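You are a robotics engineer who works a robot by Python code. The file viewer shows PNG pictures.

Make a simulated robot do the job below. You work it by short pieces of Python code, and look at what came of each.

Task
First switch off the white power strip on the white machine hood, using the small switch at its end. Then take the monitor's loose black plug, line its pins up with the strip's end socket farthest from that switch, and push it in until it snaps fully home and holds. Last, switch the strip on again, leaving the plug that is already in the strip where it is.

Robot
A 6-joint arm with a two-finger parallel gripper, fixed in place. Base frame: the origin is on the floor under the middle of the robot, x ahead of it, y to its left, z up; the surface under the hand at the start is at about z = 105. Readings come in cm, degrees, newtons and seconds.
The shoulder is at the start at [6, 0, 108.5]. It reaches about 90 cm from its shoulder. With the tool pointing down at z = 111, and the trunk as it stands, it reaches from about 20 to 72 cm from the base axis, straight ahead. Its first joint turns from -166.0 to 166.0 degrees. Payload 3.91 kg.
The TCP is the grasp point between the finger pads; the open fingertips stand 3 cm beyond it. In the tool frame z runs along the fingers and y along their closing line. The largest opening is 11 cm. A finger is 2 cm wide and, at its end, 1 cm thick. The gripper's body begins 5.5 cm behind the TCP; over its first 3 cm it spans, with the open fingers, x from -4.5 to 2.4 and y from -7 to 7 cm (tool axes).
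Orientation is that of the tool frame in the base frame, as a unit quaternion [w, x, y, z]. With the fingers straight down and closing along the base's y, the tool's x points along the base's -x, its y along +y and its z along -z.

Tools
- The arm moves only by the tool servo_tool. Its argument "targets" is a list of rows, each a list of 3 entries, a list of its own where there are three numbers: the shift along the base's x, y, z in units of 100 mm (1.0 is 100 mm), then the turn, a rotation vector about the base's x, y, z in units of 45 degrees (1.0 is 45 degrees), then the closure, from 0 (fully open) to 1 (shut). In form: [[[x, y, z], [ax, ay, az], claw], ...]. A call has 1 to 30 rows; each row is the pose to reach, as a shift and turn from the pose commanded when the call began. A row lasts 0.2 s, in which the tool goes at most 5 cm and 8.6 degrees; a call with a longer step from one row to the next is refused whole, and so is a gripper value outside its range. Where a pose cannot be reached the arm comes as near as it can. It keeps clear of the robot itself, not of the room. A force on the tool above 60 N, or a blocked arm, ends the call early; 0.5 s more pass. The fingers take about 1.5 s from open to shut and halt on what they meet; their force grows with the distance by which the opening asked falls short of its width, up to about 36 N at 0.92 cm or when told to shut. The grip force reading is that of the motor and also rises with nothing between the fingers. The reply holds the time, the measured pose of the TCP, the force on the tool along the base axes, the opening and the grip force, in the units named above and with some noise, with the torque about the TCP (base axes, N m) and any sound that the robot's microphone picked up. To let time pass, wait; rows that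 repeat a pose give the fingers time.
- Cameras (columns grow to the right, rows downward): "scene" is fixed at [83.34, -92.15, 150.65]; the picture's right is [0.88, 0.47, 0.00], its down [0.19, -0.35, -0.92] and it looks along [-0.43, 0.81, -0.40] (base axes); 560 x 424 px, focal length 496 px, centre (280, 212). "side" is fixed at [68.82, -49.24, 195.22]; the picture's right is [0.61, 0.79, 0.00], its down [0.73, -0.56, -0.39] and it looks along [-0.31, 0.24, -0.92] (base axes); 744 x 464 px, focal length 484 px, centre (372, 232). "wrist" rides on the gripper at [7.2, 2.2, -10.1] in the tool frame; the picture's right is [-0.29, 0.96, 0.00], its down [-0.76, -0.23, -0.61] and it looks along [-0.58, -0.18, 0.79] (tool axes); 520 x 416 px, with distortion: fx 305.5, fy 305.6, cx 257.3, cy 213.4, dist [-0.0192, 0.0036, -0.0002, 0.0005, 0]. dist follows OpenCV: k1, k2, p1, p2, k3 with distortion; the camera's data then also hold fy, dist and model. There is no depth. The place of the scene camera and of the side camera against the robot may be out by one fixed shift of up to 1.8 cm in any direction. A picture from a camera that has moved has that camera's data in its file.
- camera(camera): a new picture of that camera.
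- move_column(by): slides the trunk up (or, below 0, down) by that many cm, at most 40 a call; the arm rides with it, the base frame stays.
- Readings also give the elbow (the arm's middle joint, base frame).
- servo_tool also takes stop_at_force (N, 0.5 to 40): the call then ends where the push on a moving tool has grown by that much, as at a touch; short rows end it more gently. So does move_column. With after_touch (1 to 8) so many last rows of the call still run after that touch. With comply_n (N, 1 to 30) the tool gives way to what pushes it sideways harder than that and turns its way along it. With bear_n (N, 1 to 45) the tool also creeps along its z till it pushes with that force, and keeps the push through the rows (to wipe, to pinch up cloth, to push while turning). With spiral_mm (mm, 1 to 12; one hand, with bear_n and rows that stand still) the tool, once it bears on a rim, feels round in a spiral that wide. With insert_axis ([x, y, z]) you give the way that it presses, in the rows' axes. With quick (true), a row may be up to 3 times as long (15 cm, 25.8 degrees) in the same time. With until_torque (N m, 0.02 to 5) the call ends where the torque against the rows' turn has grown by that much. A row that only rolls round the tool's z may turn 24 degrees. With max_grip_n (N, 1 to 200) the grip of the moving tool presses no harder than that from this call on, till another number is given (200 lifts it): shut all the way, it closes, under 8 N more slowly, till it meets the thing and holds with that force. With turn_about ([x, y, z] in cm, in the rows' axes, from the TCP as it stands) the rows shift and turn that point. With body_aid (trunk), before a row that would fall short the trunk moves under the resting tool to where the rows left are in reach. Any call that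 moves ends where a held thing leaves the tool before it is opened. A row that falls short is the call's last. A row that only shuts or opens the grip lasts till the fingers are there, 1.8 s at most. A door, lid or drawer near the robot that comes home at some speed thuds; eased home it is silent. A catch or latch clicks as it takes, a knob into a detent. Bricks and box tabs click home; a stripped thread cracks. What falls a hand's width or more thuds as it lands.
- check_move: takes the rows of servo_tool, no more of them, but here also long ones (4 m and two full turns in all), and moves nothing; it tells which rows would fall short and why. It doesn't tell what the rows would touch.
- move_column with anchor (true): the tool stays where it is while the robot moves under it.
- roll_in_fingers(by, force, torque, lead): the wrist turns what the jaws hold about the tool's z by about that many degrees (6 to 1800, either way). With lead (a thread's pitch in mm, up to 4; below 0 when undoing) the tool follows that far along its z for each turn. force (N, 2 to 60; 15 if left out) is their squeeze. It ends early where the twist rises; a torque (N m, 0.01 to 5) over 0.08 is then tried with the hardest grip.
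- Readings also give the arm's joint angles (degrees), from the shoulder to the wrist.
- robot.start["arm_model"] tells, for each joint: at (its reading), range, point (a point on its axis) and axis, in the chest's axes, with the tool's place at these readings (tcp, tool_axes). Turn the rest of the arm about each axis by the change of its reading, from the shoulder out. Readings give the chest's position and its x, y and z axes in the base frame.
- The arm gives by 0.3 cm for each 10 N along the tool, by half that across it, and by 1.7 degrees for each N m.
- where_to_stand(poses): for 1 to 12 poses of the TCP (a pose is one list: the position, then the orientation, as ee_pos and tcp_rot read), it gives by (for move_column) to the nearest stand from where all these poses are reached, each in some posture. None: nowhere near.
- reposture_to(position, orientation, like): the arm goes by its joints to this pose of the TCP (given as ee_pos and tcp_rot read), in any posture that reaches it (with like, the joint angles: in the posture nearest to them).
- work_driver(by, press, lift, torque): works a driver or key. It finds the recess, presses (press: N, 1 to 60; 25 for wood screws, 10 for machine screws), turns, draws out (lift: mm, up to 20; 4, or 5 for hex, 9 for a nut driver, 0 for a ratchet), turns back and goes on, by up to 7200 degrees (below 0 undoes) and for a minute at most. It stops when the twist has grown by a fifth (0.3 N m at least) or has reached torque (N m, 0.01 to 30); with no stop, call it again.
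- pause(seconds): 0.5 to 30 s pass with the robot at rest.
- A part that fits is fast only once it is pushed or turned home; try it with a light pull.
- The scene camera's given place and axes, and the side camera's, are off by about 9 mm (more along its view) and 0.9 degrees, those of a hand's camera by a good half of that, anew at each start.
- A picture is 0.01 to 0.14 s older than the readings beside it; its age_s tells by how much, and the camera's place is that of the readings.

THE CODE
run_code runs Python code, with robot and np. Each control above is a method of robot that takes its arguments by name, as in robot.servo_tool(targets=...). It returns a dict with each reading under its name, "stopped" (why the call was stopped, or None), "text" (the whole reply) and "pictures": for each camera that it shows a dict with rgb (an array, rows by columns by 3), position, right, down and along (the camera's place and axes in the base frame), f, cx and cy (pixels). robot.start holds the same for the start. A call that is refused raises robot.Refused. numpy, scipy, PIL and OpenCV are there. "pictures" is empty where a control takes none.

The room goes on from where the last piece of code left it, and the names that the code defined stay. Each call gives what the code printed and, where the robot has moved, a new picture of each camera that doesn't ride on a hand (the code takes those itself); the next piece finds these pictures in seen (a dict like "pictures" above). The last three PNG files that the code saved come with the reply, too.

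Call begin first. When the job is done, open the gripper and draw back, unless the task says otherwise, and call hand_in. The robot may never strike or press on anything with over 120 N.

Request:
begin()

```text
The code runs in /workdir/runs/start0.
clock: 0.0
ee_pos: [29.14, -27.16, 133.81]
tcp_rot: [0.0, -0.001, 1.0, 0.0]
wrist_force: [0.0, 1.3, -0.3]
torque: [0.03, -0.02, -0.01]
grip_width: 10.98
grip_force: 0.0
joint angles: [49.7, 9.7, 0.0, 58.9, 0.0, 111.4, -49.7]
elbow: [8.02, -2.39, 144.97]
trunk travel left (down, up): [-52.5, 6.5]
chest position: [-0.11, -0.06, 108.52]
chest axes: [[1.0, 0.0004, -0.0001], [-0.0004, 1.0, 0.0], [0.0001, 0.0, 1.0]]
at 0 s; pictures: scene, side
```

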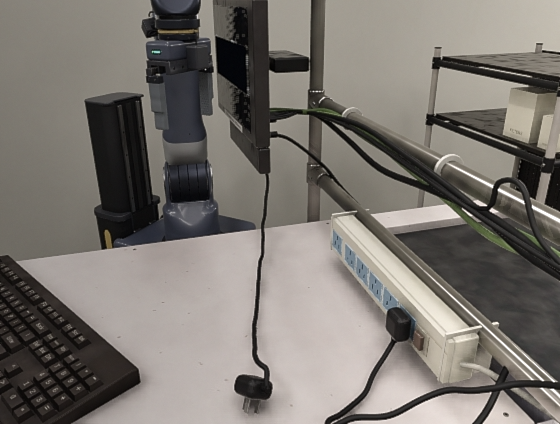

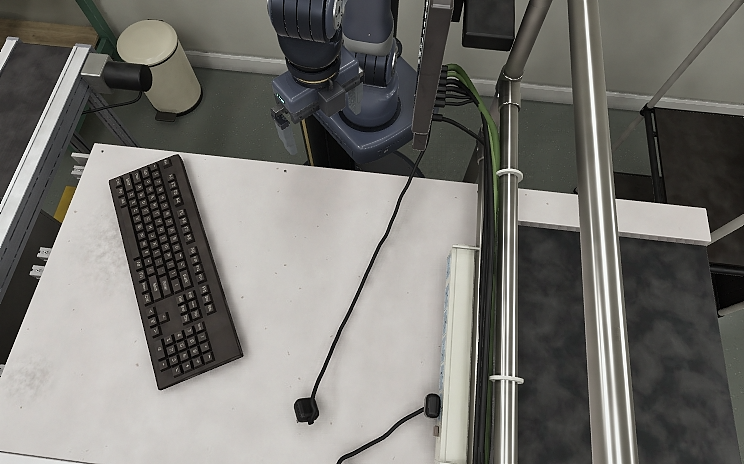

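```python
from PIL import Image
import cv2, json
for k,v in robot.start.items():
    if k not in('pictures',): print(k, v)
for k,p in robot.start['pictures'].items():
    print(k,{a:b for a,b in p.items() if a!='rgb'})
w=robot.camera(camera='wrist')
print(w['text'])
print({a:b for a,b in w['pictures']['wrist'].items() if a!='rgb'})
def save(rgb,name,box=None,s=2):
    im=Image.fromarray(np.asarray(rgb).astype(np.uint8))
    if box: im=im.crop(box)
    im=im.resize((int(im.width*s),int(im.height*s)),Image.BICUBIC)
    im.save(name)
save(w['pictures']['wrist']['rgb'],'w.png')
save(robot.start['pictures']['scene']['rgb'],'a.png',(200,180,560,424),4)
save(robot.start['pictures']['side']['rgb'],'b.png',(260,220,560,464),4)
```

```text
stopped None
text clock: 0.0
ee_pos: [29.14, -27.16, 133.81]
tcp_rot: [0.0, -0.001, 1.0, 0.0]
wrist_force: [0.0, 1.3, -0.3]
torque: [0.03, -0.02, -0.01]
grip_width: 10.98
grip_force: 0.0
joint angles: [49.7, 9.7, 0.0, 58.9, 0.0, 111.4, -49.7]
elbow: [8.02, -2.39, 144.97]
trunk travel left (down, up): [-52.5, 6.5]
chest position: [-0.11, -0.06, 108.52]
chest axes: [[1.0, 0.0004, -0.0001], [-0.0004, 1.0, 0.0], [0.0001, 0.0, 1.0]]
clock 0.0
ee_pos [29.14, -27.16, 133.81]
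tcp_rot [0.0, -0.001, 1.0, 0.0]
wrist_force [0.0, 1.3, -0.3]
torque [0.03, -0.02, -0.01]
grip_width 10.98
grip_force 0.0
joint angles [49.7, 9.7, 0.0, 58.9, 0.0, 111.4, -49.7]
elbow [8.02, -2.39, 144.97]
trunk travel left (down, up) [-52.5, 6.5]
chest position [-0.11, -0.06, 108.52]
chest axes [[1.0, 0.0004, -0.0001], [-0.0004, 1.0, 0.0], [0.0001, 0.0, 1.0]]
arm_model {'at': [49.72, 9.75, 0.0, 58.89, 0.0, 111.36, -49.72], 'range': [[-164.0, 164.0], [-84.0, 118.0], [0.0, 0.0], [2.0, 152.0], [-164.0, 164.0], [-115.0, 115.0], [-172.0, 172.0]], 'point': [[5.99, 0.0, -16.55], [5.99, 0.0, 0.02], [7.18, -1.41, 10.78], [8.06, -2.44, 36.4], [15.24, -10.91, 37.52], [28.99, -27.15, 45.85], [28.99, -27.15, 38.85]], 'axis': [[0.0001, 0.0, -1.0], [0.7629, 0.6465, 0.0001], [0.0, 0.0, 0.0], [0.7629, 0.6465, 0.0001], [0.6021, -0.7105, 0.3643], [0.7629, 0.6466, 0.0001], [0.0002, -0.0001, -1.0]], 'slides': [False, False, False, False, False, False, False], 'tcp': [29.0, -27.15, 25.35], 'tool_axes': [[-1.0, -0.0001, -0.0002], [-0.0001, 1.0, -0.0001], [0.0002, -0.0001, -1.0]]}
scene {'position': array([ 83.34, -92.15, 150.65]), 'right': array([0.8803, 0.4745, 0.    ]), 'down': array([ 0.1898, -0.352 , -0.9165]), 'along': array([-0.4349,  0.8068, -0.3999]), 'f': 496.3, 'cx': 280.0, 'cy': 212.0, 'age_s': 0.111}
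wrist {'position': array([ 21.95, -25.07, 143.95]), 'right': array([2.894e-01, 9.572e-01, 6.000e-04]), 'down': array([ 0.7589, -0.2299,  0.6092]), 'along': array([ 0.5832, -0.1759, -0.793 ]), 'f': 305.5, 'cx': 257.3, 'cy': 213.4, 'fy': 305.6, 'dist': array([-0.0192,  0.0036, -0.0002,  0.0005,  0.    ]), 'model': 'radial', 'age_s': 0.119}
side {'position': array([ 68.82, -49.24, 195.22]), 'right': array([0.6122, 0.7907, 0.    ]), 'down': array([ 0.7289, -0.5643, -0.3878]), 'along': array([-0.3067,  0.2374, -0.9217]), 'f': 483.8, 'cx': 372.0, 'cy': 232.0, 'age_s': 0.094}
taken
{'position': array([ 21.95, -25.07, 143.95]), 'right': array([2.894e-01, 9.572e-01, 6.000e-04]), 'down': array([ 0.7589, -0.2299,  0.6092]), 'along': array([ 0.5832, -0.1759, -0.793 ]), 'f': 305.5, 'cx': 257.3, 'cy': 213.4, 'fy': 305.6, 'dist': array([-0.0192,  0.0036, -0.0002,  0.0005,  0.    ]), 'model': 'radial', 'age_s': 0.119}
at 0 s; pictures: w.png, a.png, b.png
```

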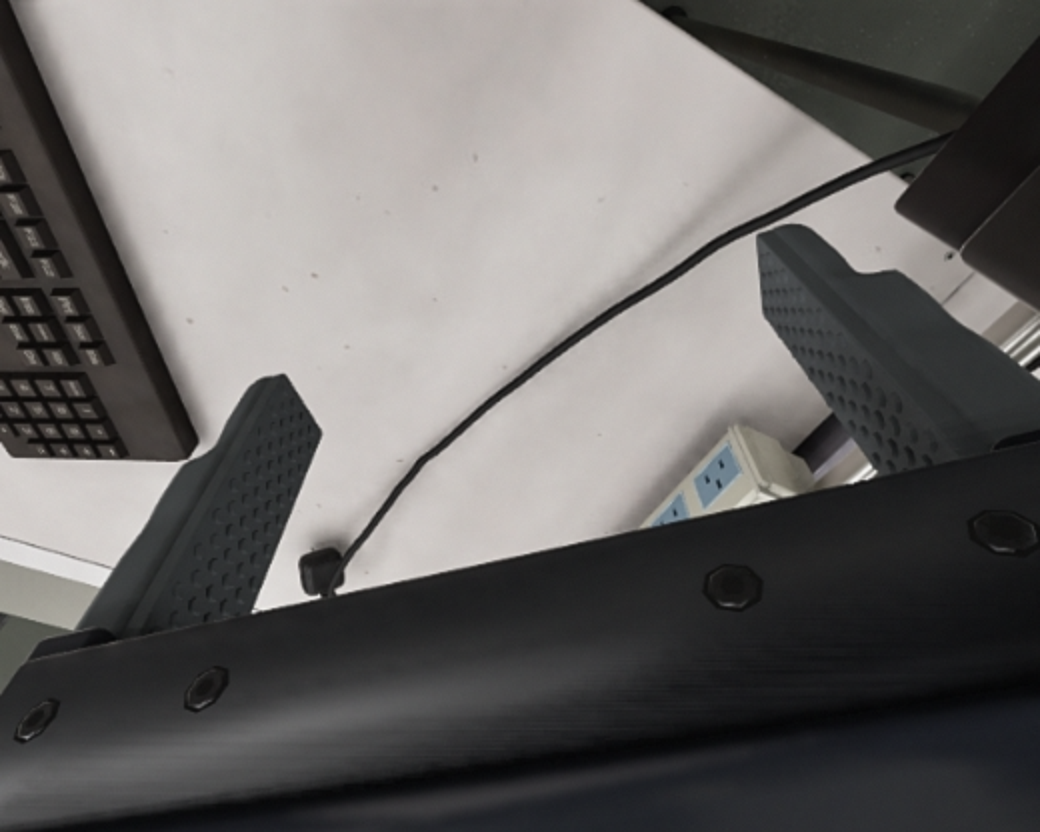

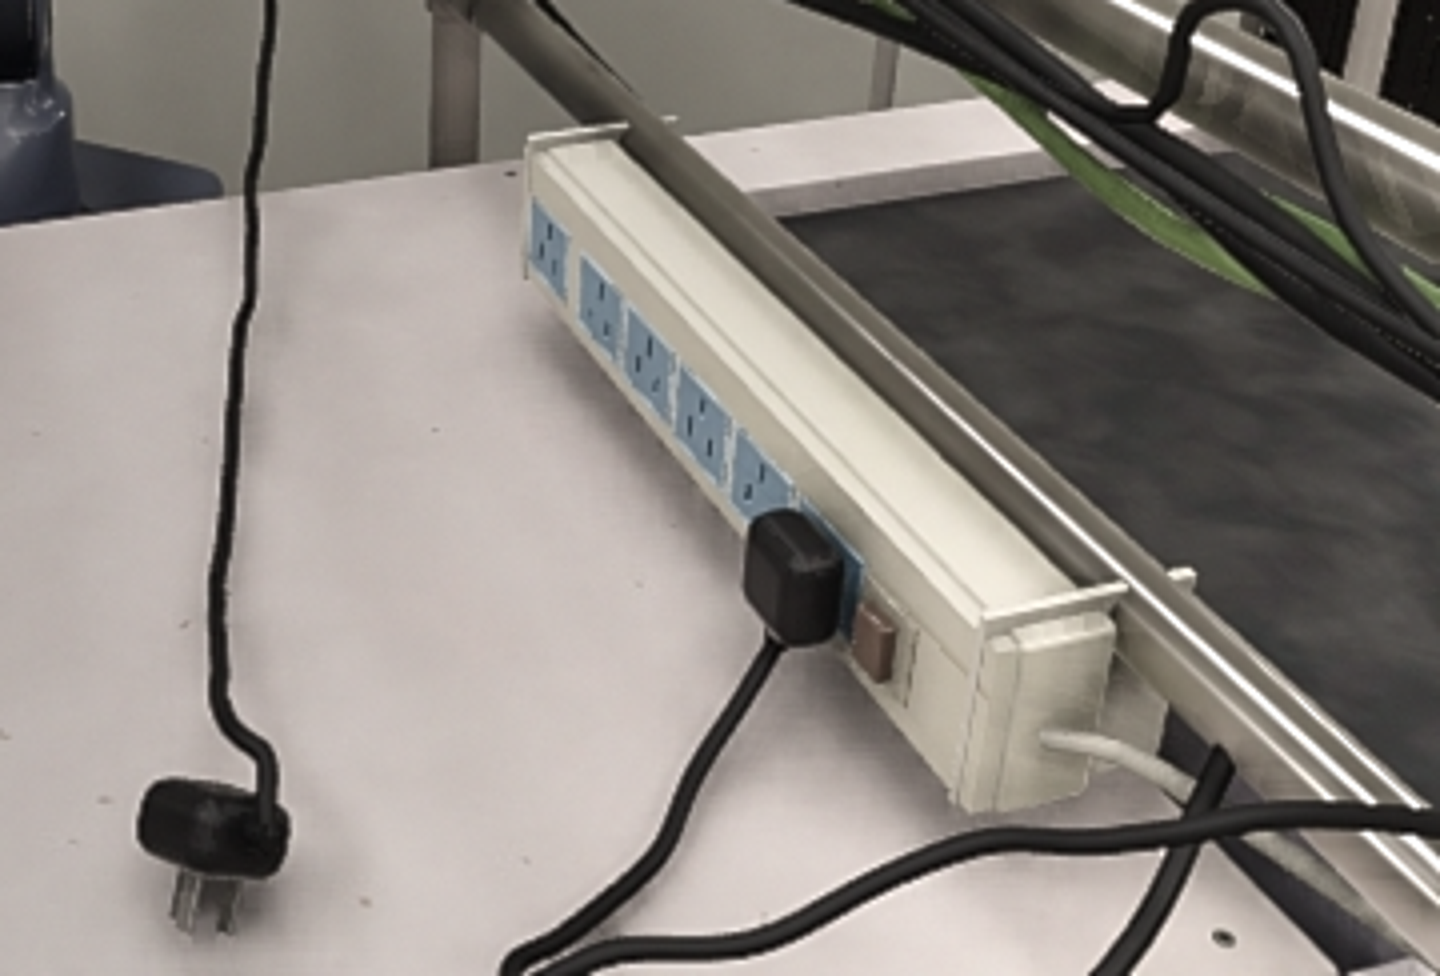

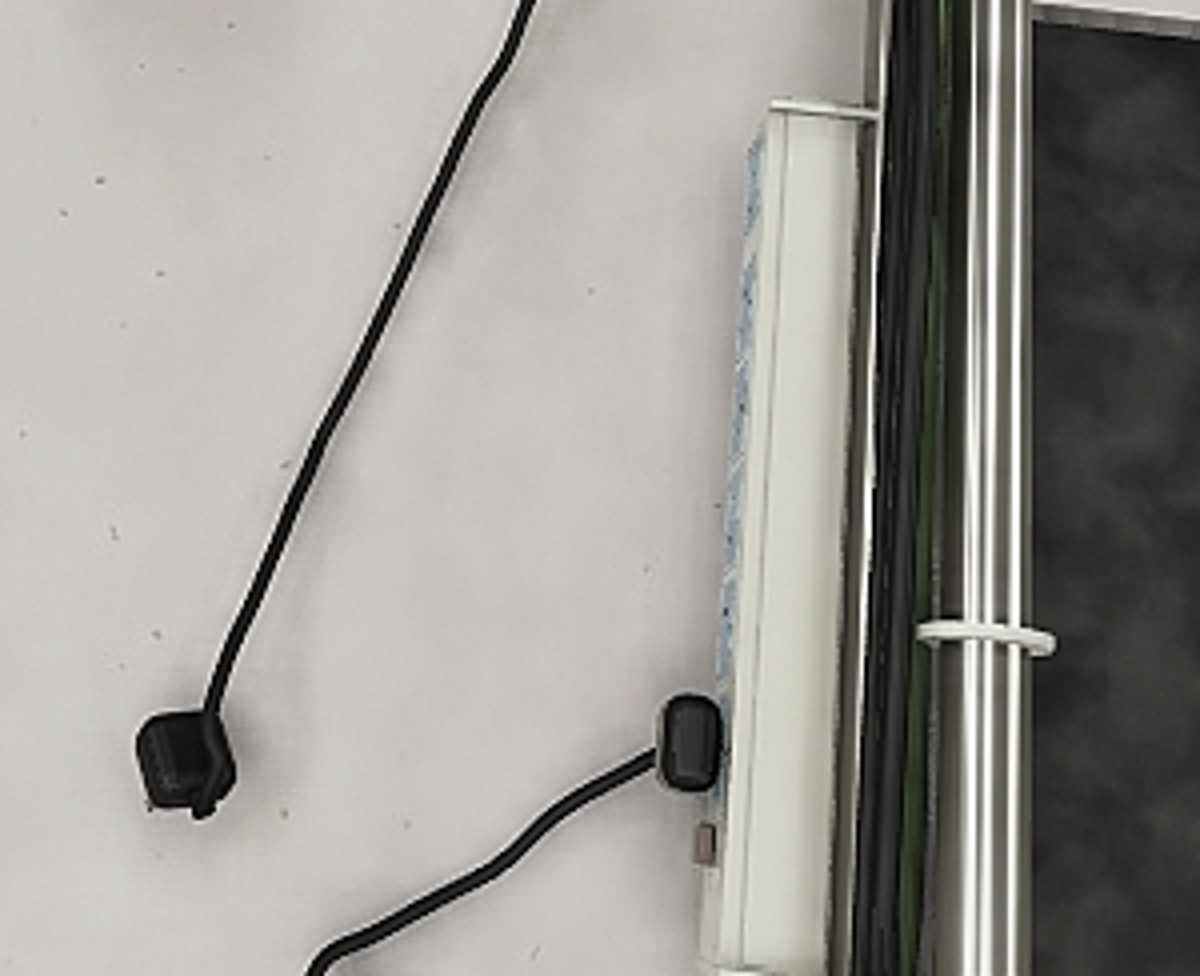

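```python
from scipy.spatial.transform import Rotation as Rot
np.set_printoptions(precision=2,suppress=True)
def ray(p,u,v):
    f=p['f']; fy=p.get('fy',f)
    x=(u-p['cx'])/f; y=(v-p['cy'])/fy
    if 'dist' in p:
        K=np.array([[f,0,p['cx']],[0,fy,p['cy']],[0,0,1]])
        x,y=cv2.undistortPoints(np.array([[[u,v]]],float),K,np.array(p['dist'],float)).ravel()
    d=np.array(p['along'])+x*np.array(p['right'])+y*np.array(p['down'])
    return np.array(p['position'],float),d/np.linalg.norm(d)
def tri(*obs):
    A=np.zeros((3,3));b=np.zeros(3);rs=[]
    for p,u,v in obs:
        o,d=ray(p,u,v);M=np.eye(3)-np.outer(d,d);A+=M;b+=M@o;rs.append((o,M))
    X=np.linalg.solve(A,b)
    return X,np.array([np.linalg.norm(M@(X-o)) for o,M in rs])
def proj(p,X):
    d=np.array(X,float)-p['position']
    z=d@p['along'];x=d@p['right']/z;y=d@p['down']/z
    if 'dist' in p:
        k1,k2,p1,p2,k3=p['dist'];r2=x*x+y*y
        c=1+k1*r2+k2*r2*r2
        x,y=x*c+2*p1*x*y+p2*(r2+2*x*x),y*c+p1*(r2+2*y*y)+2*p2*x*y
    return np.array([p['cx']+p['f']*x,p['cy']+p.get('fy',p['f'])*y])
def onz(p,u,v,z):
    o,d=ray(p,u,v);return o+d*(z-o[2])/d[2]
S0=robot.start['pictures']['scene'];D0=robot.start['pictures']['side'];W0=w['pictures']['wrist']
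def sc(u,v):return (S0,200+u/4,180+v/4)
def sd(u,v):return (D0,260+u/4,220+v/4)
print('plug',tri(sc(212,815),sd(185,758)),tri(sc(212,815),sd(185,758),(W0,161,286)))
print('inplug',tri(sc(790,575),sd(690,742)))
print('switch',tri(sc(872,645),sd(703,843)))
print('strip far top front corner',tri(sc(530,138),sd(772,104)))
print('strip near top front corner',tri(sc(983,615),sd(712,972)))
print('far socket',tri(sc(548,248),sd(753,185)),tri(sc(548,248),sd(753,185),(W0,358,238)))
print('keyboard corner',tri((S0,139,372),(D0,243,354)))
print('monitor bottom',tri((S0,265,172),(D0,421,148)))
print('cable bend',tri(sc(218,700),sd(225,680)))
for uv in [(90,145),(480,185),(708,208),(0,385)]: print(uv,onz(D0,*uv,105))
```

```text
plug (array([ 59.45, -55.2 , 110.31]), array([0.44, 0.44])) (array([ 58.98, -54.62, 108.87]), array([0.71, 0.88, 0.56]))
inplug (array([ 71.45, -38.69, 112.01]), array([0.19, 0.19]))
switch (array([ 74.64, -40.74, 111.85]), array([0.16, 0.16]))
strip far top front corner (array([ 53.72, -19.09, 116.04]), array([0.47, 0.47]))
strip near top front corner (array([ 77.94, -43.79, 116.22]), array([0.21, 0.21]))
far socket (array([ 55.4, -20.8, 111.9]), array([0.53, 0.53])) (array([ 55.02, -19.96, 111.03]), array([0.67, 0.74, 0.38]))
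keyboard corner (array([ 45.1 , -58.7 , 108.76]), array([0.63, 0.63]))
monitor bottom (array([ 36.1 , -11.86, 118.75]), array([0.53, 0.53]))
cable bend (array([ 57.99, -52.14, 111.55]), array([0.31, 0.31]))
(90, 145) [-15.33 -62.16 105.  ]
(480, 185) [ 44.24  -1.4  105.  ]
(708, 208) [ 77.05  32.19 105.  ]
(0, 385) [ 21.57 -96.67 105.  ]
at 0 s; pictures: none, as the robot has not moved
```

```python
Z=np.array([0,0,1.])
U=np.array([0.70,-0.714,0]);U/=np.linalg.norm(U)
N=np.cross(Z,U)
def q2R(q): return Rot.from_quat([q[1],q[2],q[3],q[0]]).as_matrix()
def R2q(R):
    q=Rot.from_matrix(R).as_quat();return [float(q[3]),float(q[0]),float(q[1]),float(q[2])]
def frame(z,x):
    z=np.array(z,float);z/=np.linalg.norm(z);x=np.array(x,float);x=x-z*(x@z);x/=np.linalg.norm(x)
    return np.column_stack([x,np.cross(z,x),z])
st={'p':np.array(robot.start['ee_pos'],float),'R':q2R(robot.start['tcp_rot']),'c':0.0,'last':robot.start}
def rows_to(p,R,c=None,step=3.0,astep=6.0,hold=0,n=None):
    c=st['c'] if c is None else c
    dp=np.array(p,float)-st['p'];rv=Rot.from_matrix(R@st['R'].T).as_rotvec(degrees=True)
    if n is None: n=max(1,int(np.ceil(np.linalg.norm(dp)/step)),int(np.ceil(np.linalg.norm(rv)/astep)))
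    rows=[[list(map(float,dp*i/n/10)),list(map(float,rv*i/n/45)),float(c)] for i in range(1,n+1)]
    return rows+[rows[-1]]*hold
def brief(r):
    extra=[l for l in r['text'].split('\n') if not l.startswith(('clock','ee_pos','tcp_rot','wrist_force','torque','grip_','joint angles','elbow','trunk','chest'))]
    print('t',r['clock'],'p',r['ee_pos'],'F',r['wrist_force'],'T',r['torque'],'w',r['grip_width'],'gf',r['grip_force'],'J',r['joint angles'],'stop',r['stopped'],extra)
def go(p=None,R=None,c=None,step=3.0,astep=6.0,hold=0,n=None,quiet=False,**kw):
    p=st['p'] if p is None else np.array(p,float);R=st['R'] if R is None else R
    rows=rows_to(p,R,c,step,astep,hold,n)
    assert len(rows)<=30,len(rows)
    r=robot.servo_tool(targets=rows,**kw)
    if c is not None: st['c']=c
    st['last']=r
    pm=np.array(r['ee_pos']);Rm=q2R(r['tcp_rot'])
    if r['stopped'] or np.linalg.norm(pm-p)>1.0:
        st['p']=pm;st['R']=Rm;print('RESYNC')
    else: st['p']=p.copy();st['R']=R.copy()
    if not quiet: brief(r)
    return r
def chk(p,R):
    r=robot.check_move(targets=rows_to(p,R,n=10));print(r['text'])
shots={}
def snap(name,cam='wrist',s=2,box=None):
    r=robot.camera(camera=cam);p=dict(r['pictures'][cam]);p['tp']=np.array(r['ee_pos']);p['tR']=q2R(r['tcp_rot']);p['w']=r['grip_width'];shots[name]=p
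    if s: save(p['rgb'],name+'.png',box,s)
    return p
def su(X): 
    X=np.array(X);return np.array([X@U,X@N,X[2]])
print('tie1',tri((S0,351,112),(D0,510,172)),'tie2',tri((S0,448,162),(D0,506,378)))
print('su tie',su(tri((S0,351,112),(D0,510,172))[0]),su(tri((S0,448,162),(D0,506,378))[0]))
print('su sock',su([55.2,-20.5,111.3]),'plug',su([59,-54.6,109]),'mon',su([36.1,-11.9,118.75]),'switch',su([74.6,-40.7,111.8]))
t=np.radians(25)
R1=frame(np.sin(t)*U-np.cos(t)*Z,-U)
P1=np.array([59,-54.6,109])-U*7+Z*14
print(P1);chk(P1,R1)
```

```text
tie1 (array([ 53.05, -10.62, 132.08]), array([0.33, 0.33])) tie2 (array([ 73.9 , -31.85, 132.15]), array([0.06, 0.06]))
su tie [ 44.72  30.45 132.08] [ 74.48  30.47 132.15]
su sock [ 53.28  25.07 111.3 ] plug [ 80.29   3.91 109.  ] mon [ 33.77  17.45 118.75] switch [ 81.29  24.78 111.8 ]
[ 54.1 -49.6 123. ]
every row is in reach
at 0 s; pictures: scene, side
```

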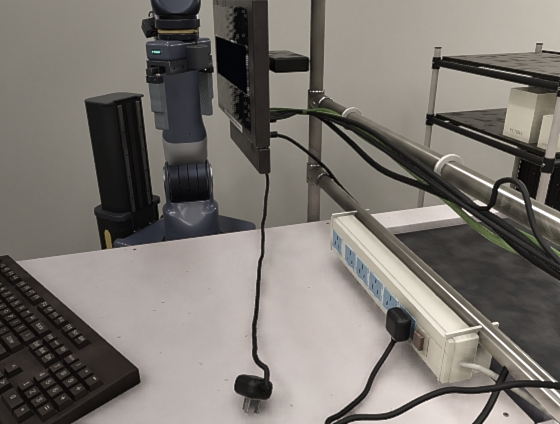

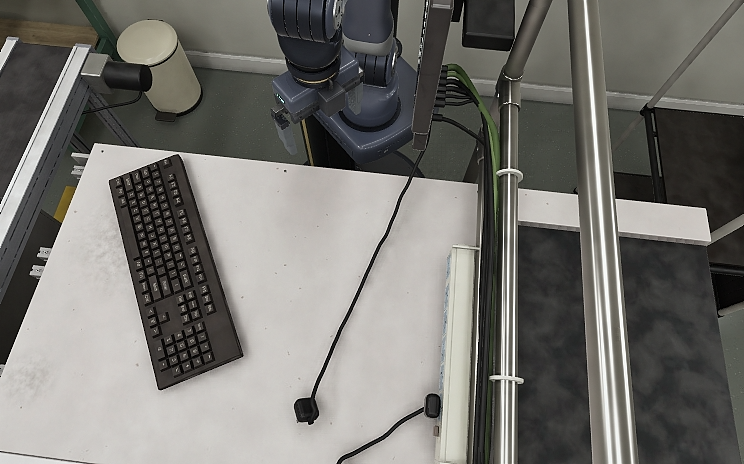

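```python
go(P1+Z*3,R1,step=2.5)
snap('v1')
```

```text
RESYNC
t 3.9 p [53.4, -49.0, 126.53] F [0.1, 0.1, -0.3] T [0.01, -0.03, 0.0] w 10.98 gf 0.1 J [46.1, 56.9, 0.0, 3.0, 0.3, 95.7, -2.0] stop None ['out of reach, approached as far as the arm can: row 14 (row 14: joint 3 at its end (1 is at the shoulder); short by 1.2 cm and 2.0 degrees)', "joints allow a turn about the tool's z of: [170.0, -170.0]"]
Traceback (most recent call last):
  File "code4", line 3, in <module>
    snap('v1')
    ~~~~^^^^^^
  File "code3", line 38, in snap
    r=robot.camera(camera=cam);p=dict(r['pictures'][cam]);p['tp']=np.array(r['ee_pos']);p['tR']=q2R(r['tcp_rot']);p['w']=r['grip_width'];shots[name]=p
                                                                           ~^^^^^^^^^^
KeyError: 'ee_pos'
at 4 s; pictures: scene, side
```

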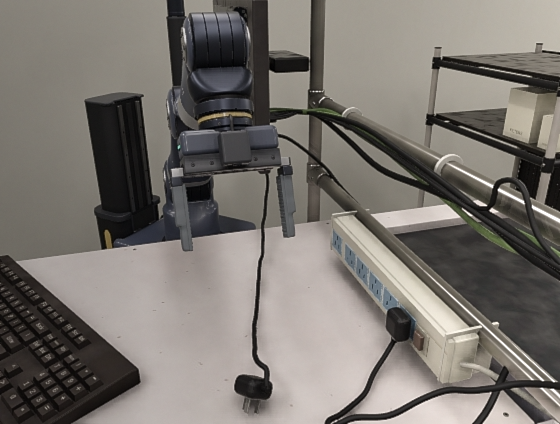

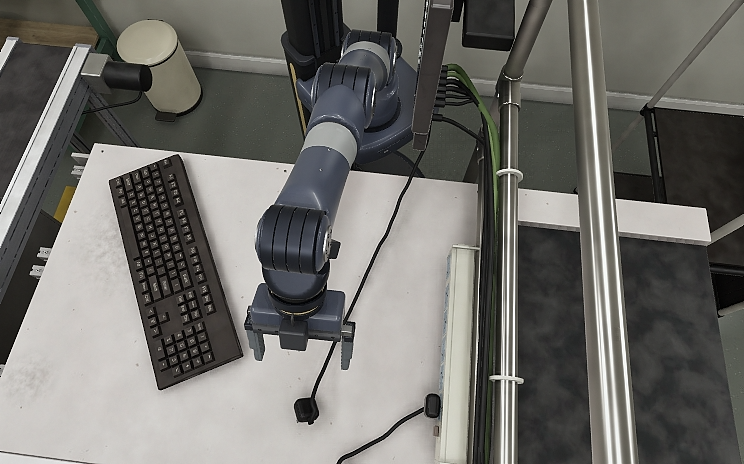

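```python
def snap(name,cam='wrist',s=2,box=None):
    r=robot.camera(camera=cam);p=dict(r['pictures'][cam]);l=st['last'];p['tp']=np.array(l['ee_pos']);p['tR']=q2R(l['tcp_rot']);p['w']=l['grip_width'];shots[name]=p
    if s: save(p['rgb'],name+'.png',box,s)
    return p
def sync(r):
    st['last']=r;st['p']=np.array(r['ee_pos'],float);st['R']=q2R(r['tcp_rot'])
r=robot.move_column(by=6,anchor=True);brief(r);sync(r);print(r['chest position'])
go(P1,R1,step=1.5,hold=1)
snap('v1')
```

```text
t 5.5 p [53.27, -48.97, 126.46] F [0.3, -0.9, 0.0] T [0.02, 0.01, -0.01] w 10.98 gf 0.0 J [46.2, 50.3, 0.0, 26.1, 0.4, 79.2, -2.2] stop None []
[0.02, -0.11, 114.6]
t 6.6 p [54.1, -49.57, 122.94] F [0.3, 0.0, 0.8] T [0.04, -0.02, 0.03] w 10.98 gf 0.1 J [46.1, 51.1, 0.0, 30.6, 0.5, 73.0, -0.4] stop None ["joints allow a turn about the tool's z of: [170.0, -170.0]"]
at 7 s; pictures: scene, side, v1.png
```

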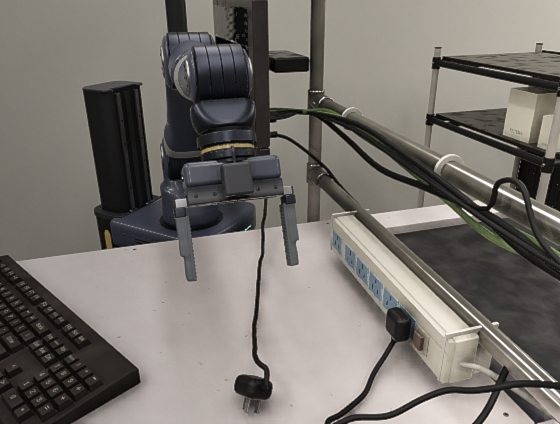

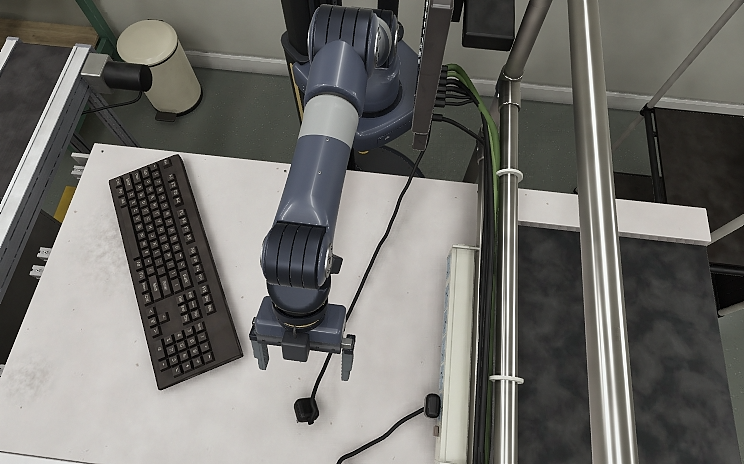

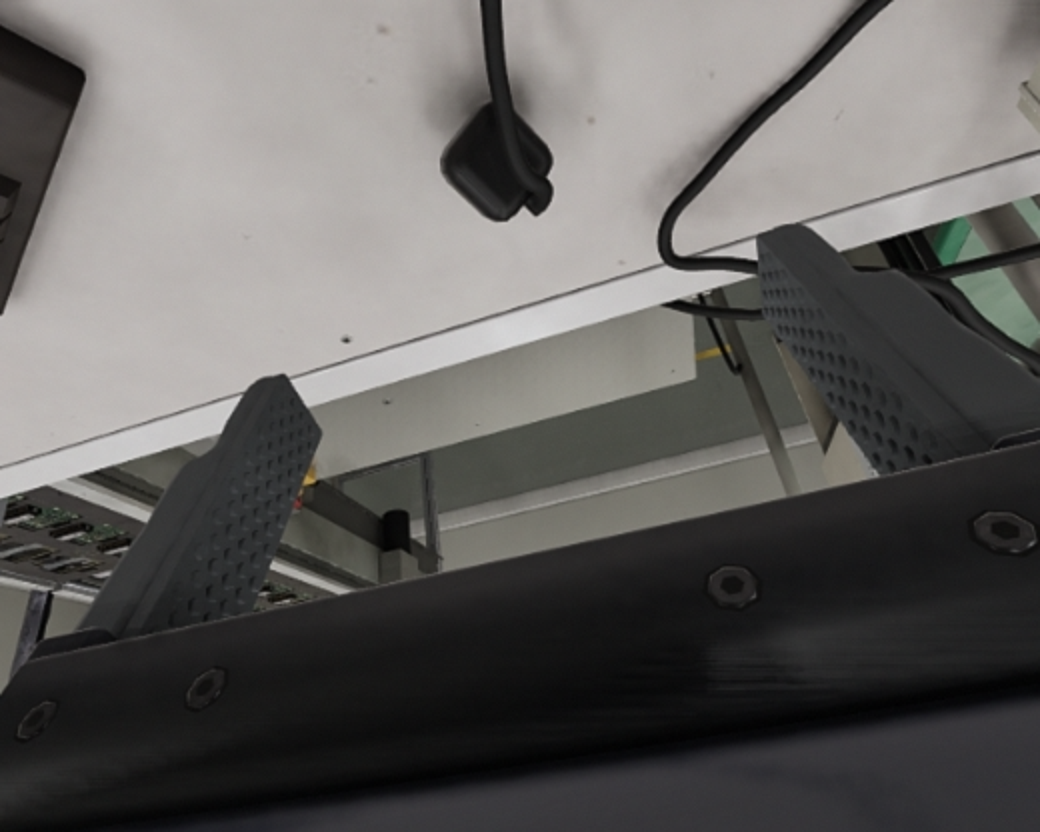

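```python
def B(u,n,z): return U*u+N*n+Z*z
def toolR(yaw,pitch,roll=0):
    # yaw from N toward U, pitch down from level; roll 0: camera on top, 180: camera below
    y,p=np.radians([yaw,pitch]);h=np.cos(y)*N+np.sin(y)*U
    z=np.cos(p)*h-np.sin(p)*Z;x=np.sin(p)*h+np.cos(p)*Z
    return frame(z,x)@Rot.from_euler('z',roll,degrees=True).as_matrix()
print(su(st['p']))
R2=toolR(35,55,180);P2=B(72,13,120)
chk(P2,R2)
go(P2,R2,c=0.3,step=1.5,hold=1)
snap('v2')
```

```text
[ 73.29   3.91 123.  ]
every row is in reach
t 9.0 p [59.76, -42.08, 119.87] F [-0.4, 0.2, -0.2] T [-0.03, 0.03, 0.0] w 7.7 gf 0.0 J [46.4, 52.7, 0.0, 36.1, 30.0, 72.3, -60.1] stop None ["joints allow a turn about the tool's z of: [230.0, -110.0]"]
at 9 s; pictures: scene, side, v2.png
```

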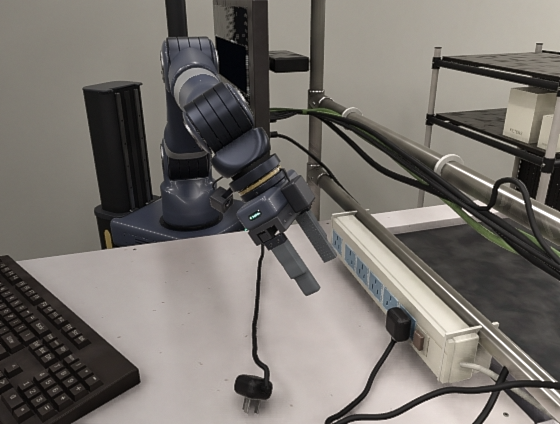

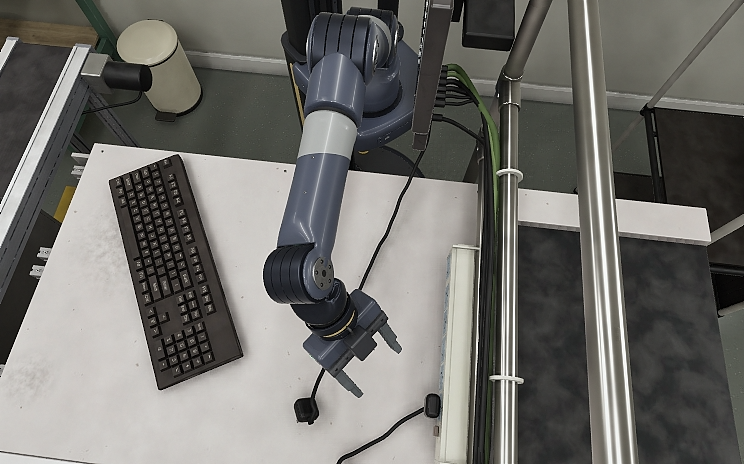

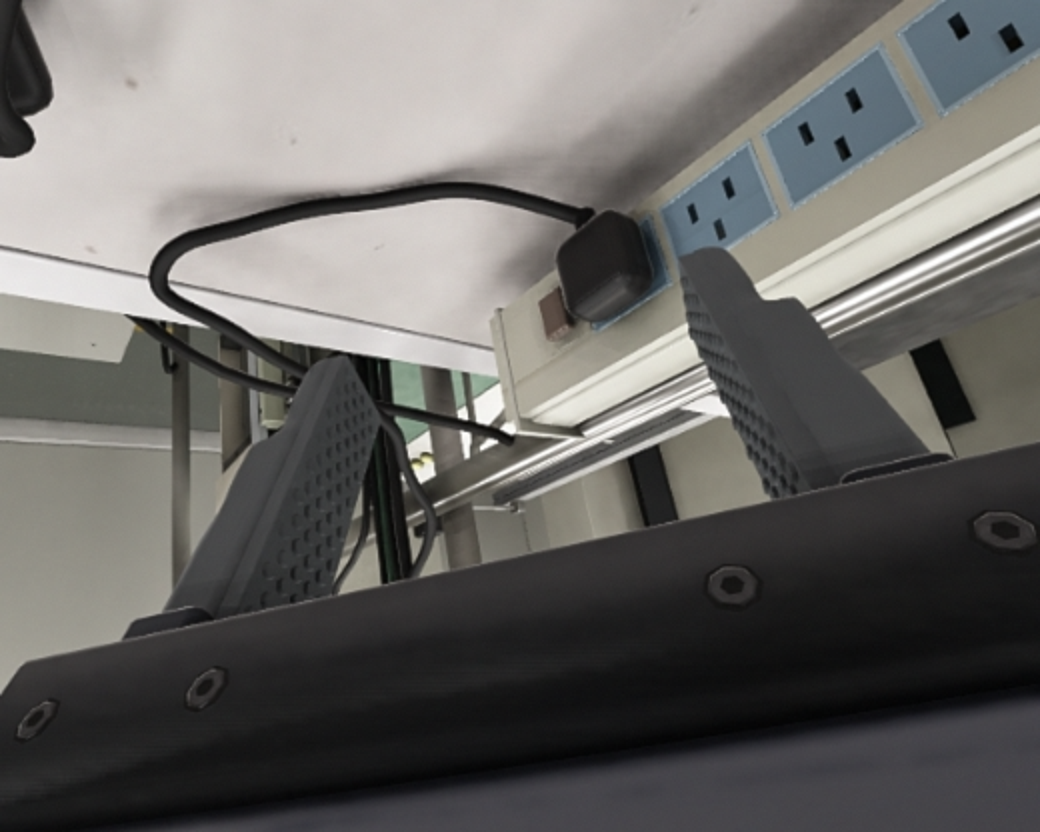

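```python
R3=toolR(24,42,180);P3=B(77.5,17,116.5)
chk(P3,R3)
go(P3,R3,step=1.5,hold=1)
snap('v3')
go(B(66,17,119),toolR(10,45,180),step=1.5,hold=1)
snap('v4')
go(B(54,18,120),toolR(0,50,180),step=1.5,hold=1)
snap('v5')
```

```text
every row is in reach
t 10.8 p [66.43, -43.56, 116.3] F [0.5, 0.0, -0.7] T [-0.02, 0.03, -0.01] w 7.7 gf 0.1 J [46.7, 70.5, 0.0, 13.3, 44.6, 77.7, -69.7] stop None ["joints allow a turn about the tool's z of: [240.0, -100.0]"]
t 13.0 p [58.3, -35.04, 118.9] F [-0.2, 0.6, 0.2] T [0.01, 0.01, 0.01] w 7.7 gf 0.1 J [47.1, 50.3, 0.0, 46.0, 45.6, 79.8, -88.1] stop None ["joints allow a turn about the tool's z of: [260.0, -80.0]"]
t 15.7 p [50.5, -25.96, 119.86] F [-0.1, 0.5, 0.0] T [0.0, 0.01, -0.02] w 7.7 gf 0.0 J [45.1, 33.9, 0.0, 69.7, 40.8, 79.6, -98.3] stop None ["joints allow a turn about the tool's z of: [270.0, -70.0]"]
at 16 s; pictures: scene, side, v3.png, v4.png, v5.png
```

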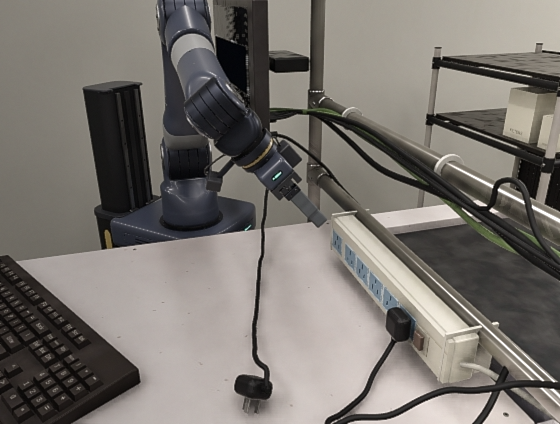

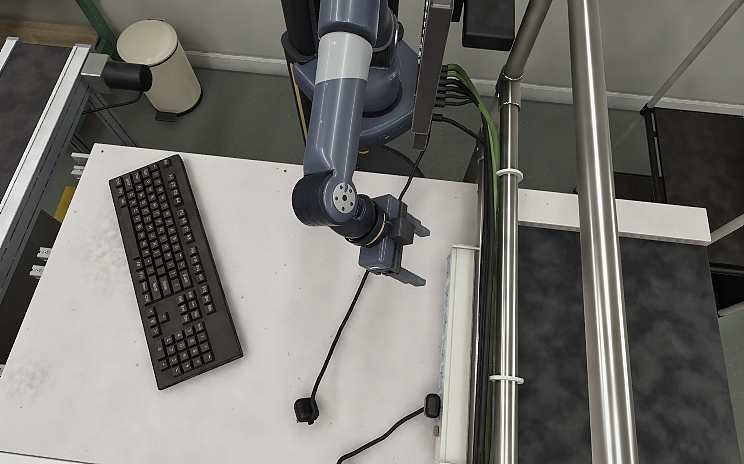

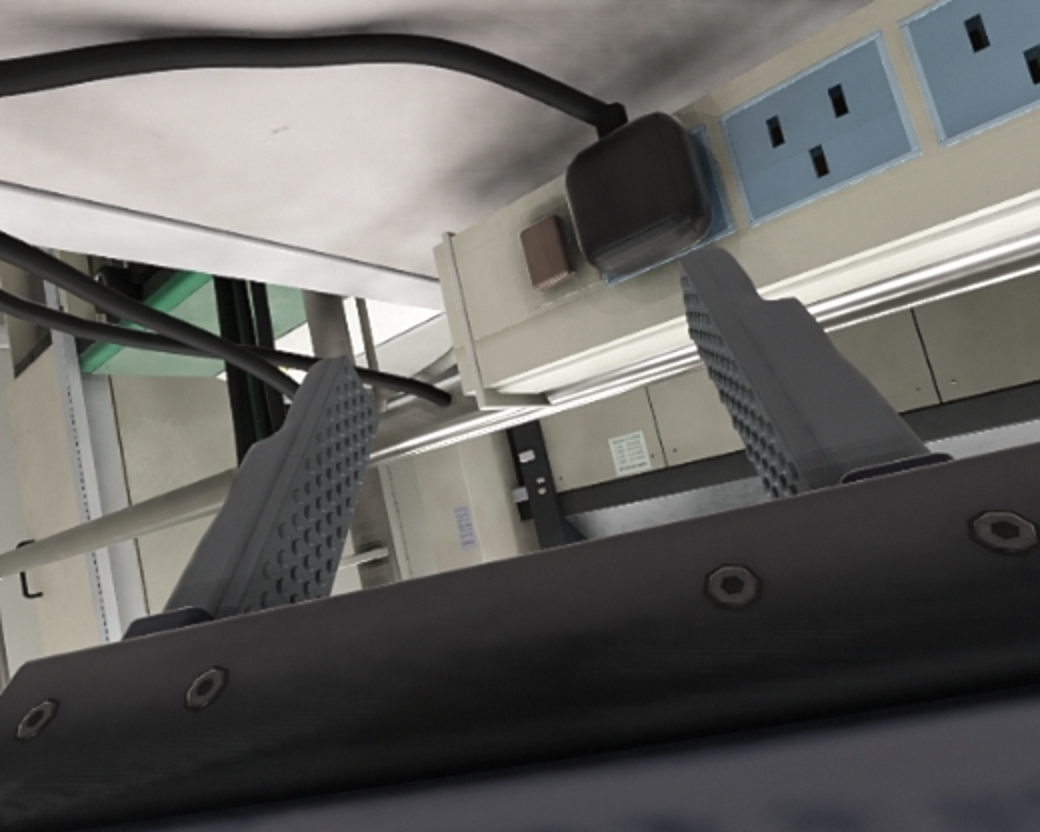

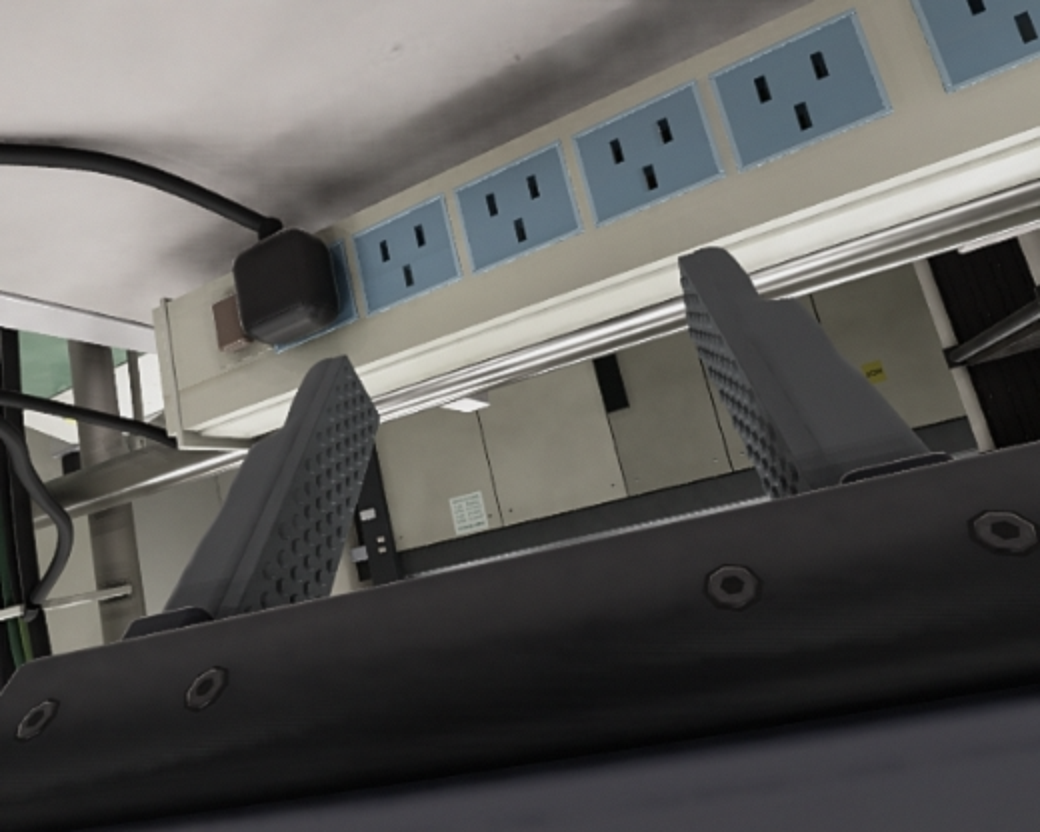

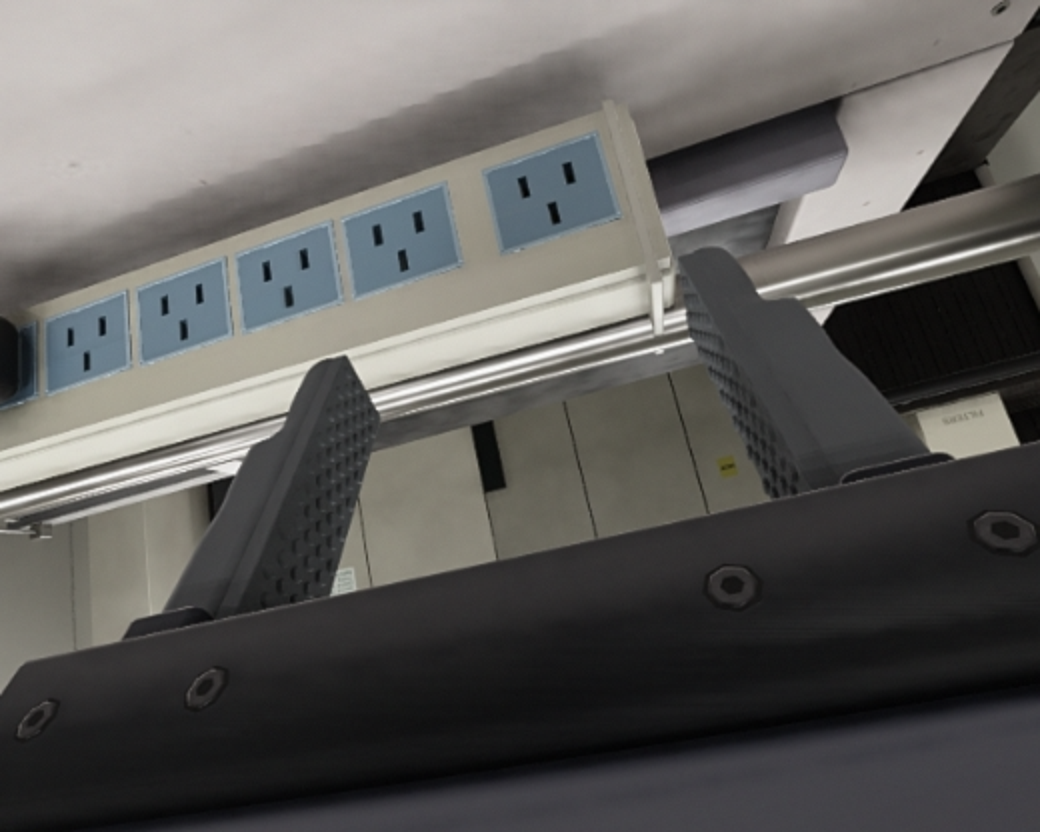

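```python
go(B(58,14,122),toolR(10,42,180),step=1.5,hold=1)
snap('v6',s=0)
go(B(59,15,121),toolR(10,38,225),astep=7,hold=1);snap('v7',s=0)
go(B(59,15,120),toolR(10,35,270),astep=7,hold=1);snap('v8')
go(B(58,16,118),toolR(10,30,315),astep=7,hold=1);snap('v9')
go(B(56,17,115.5),toolR(0,25,0),astep=7,hold=1);snap('v10')
```

```text
t 16.9 p [50.62, -31.64, 121.91] F [0.8, 0.3, 1.0] T [0.0, 0.01, 0.02] w 7.7 gf 0.1 J [51.5, 36.5, 0.0, 65.6, 49.1, 79.1, -96.4] stop None ["joints allow a turn about the tool's z of: [260.0, -70.0]"]
t 18.7 p [52.08, -31.59, 120.98] F [-0.7, 0.1, -0.6] T [0.02, -0.06, 0.02] w 7.7 gf 0.0 J [51.3, 38.7, 0.0, 65.8, 53.7, 78.1, -53.6] stop None ["joints allow a turn about the tool's z of: [220.0, -110.0]"]
t 20.7 p [52.12, -31.53, 119.86] F [0.1, -0.5, -0.4] T [-0.02, 0.03, -0.01] w 7.7 gf 0.0 J [51.9, 39.5, 0.0, 67.8, 57.1, 77.2, -11.9] stop None ["joints allow a turn about the tool's z of: [180.0, -160.0]"]
t 22.6 p [52.08, -30.22, 117.92] F [-0.1, 0.5, -0.4] T [-0.02, 0.0, 0.02] w 7.7 gf 0.0 J [52.0, 40.0, 0.0, 73.3, 63.2, 75.3, 26.4] stop None ["joints allow a turn about the tool's z of: [140.0, -190.0]"]
t 24.3 p [51.26, -27.93, 115.45] F [-0.6, 0.1, 0.6] T [0.0, 0.01, -0.02] w 7.7 gf 0.0 J [52.0, 44.8, 0.0, 73.0, 65.0, 83.4, 62.5] stop None ["joints allow a turn about the tool's z of: [110.0, -230.0]"]
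at 24 s; pictures: scene, side, v8.png, v9.png, v10.png
```

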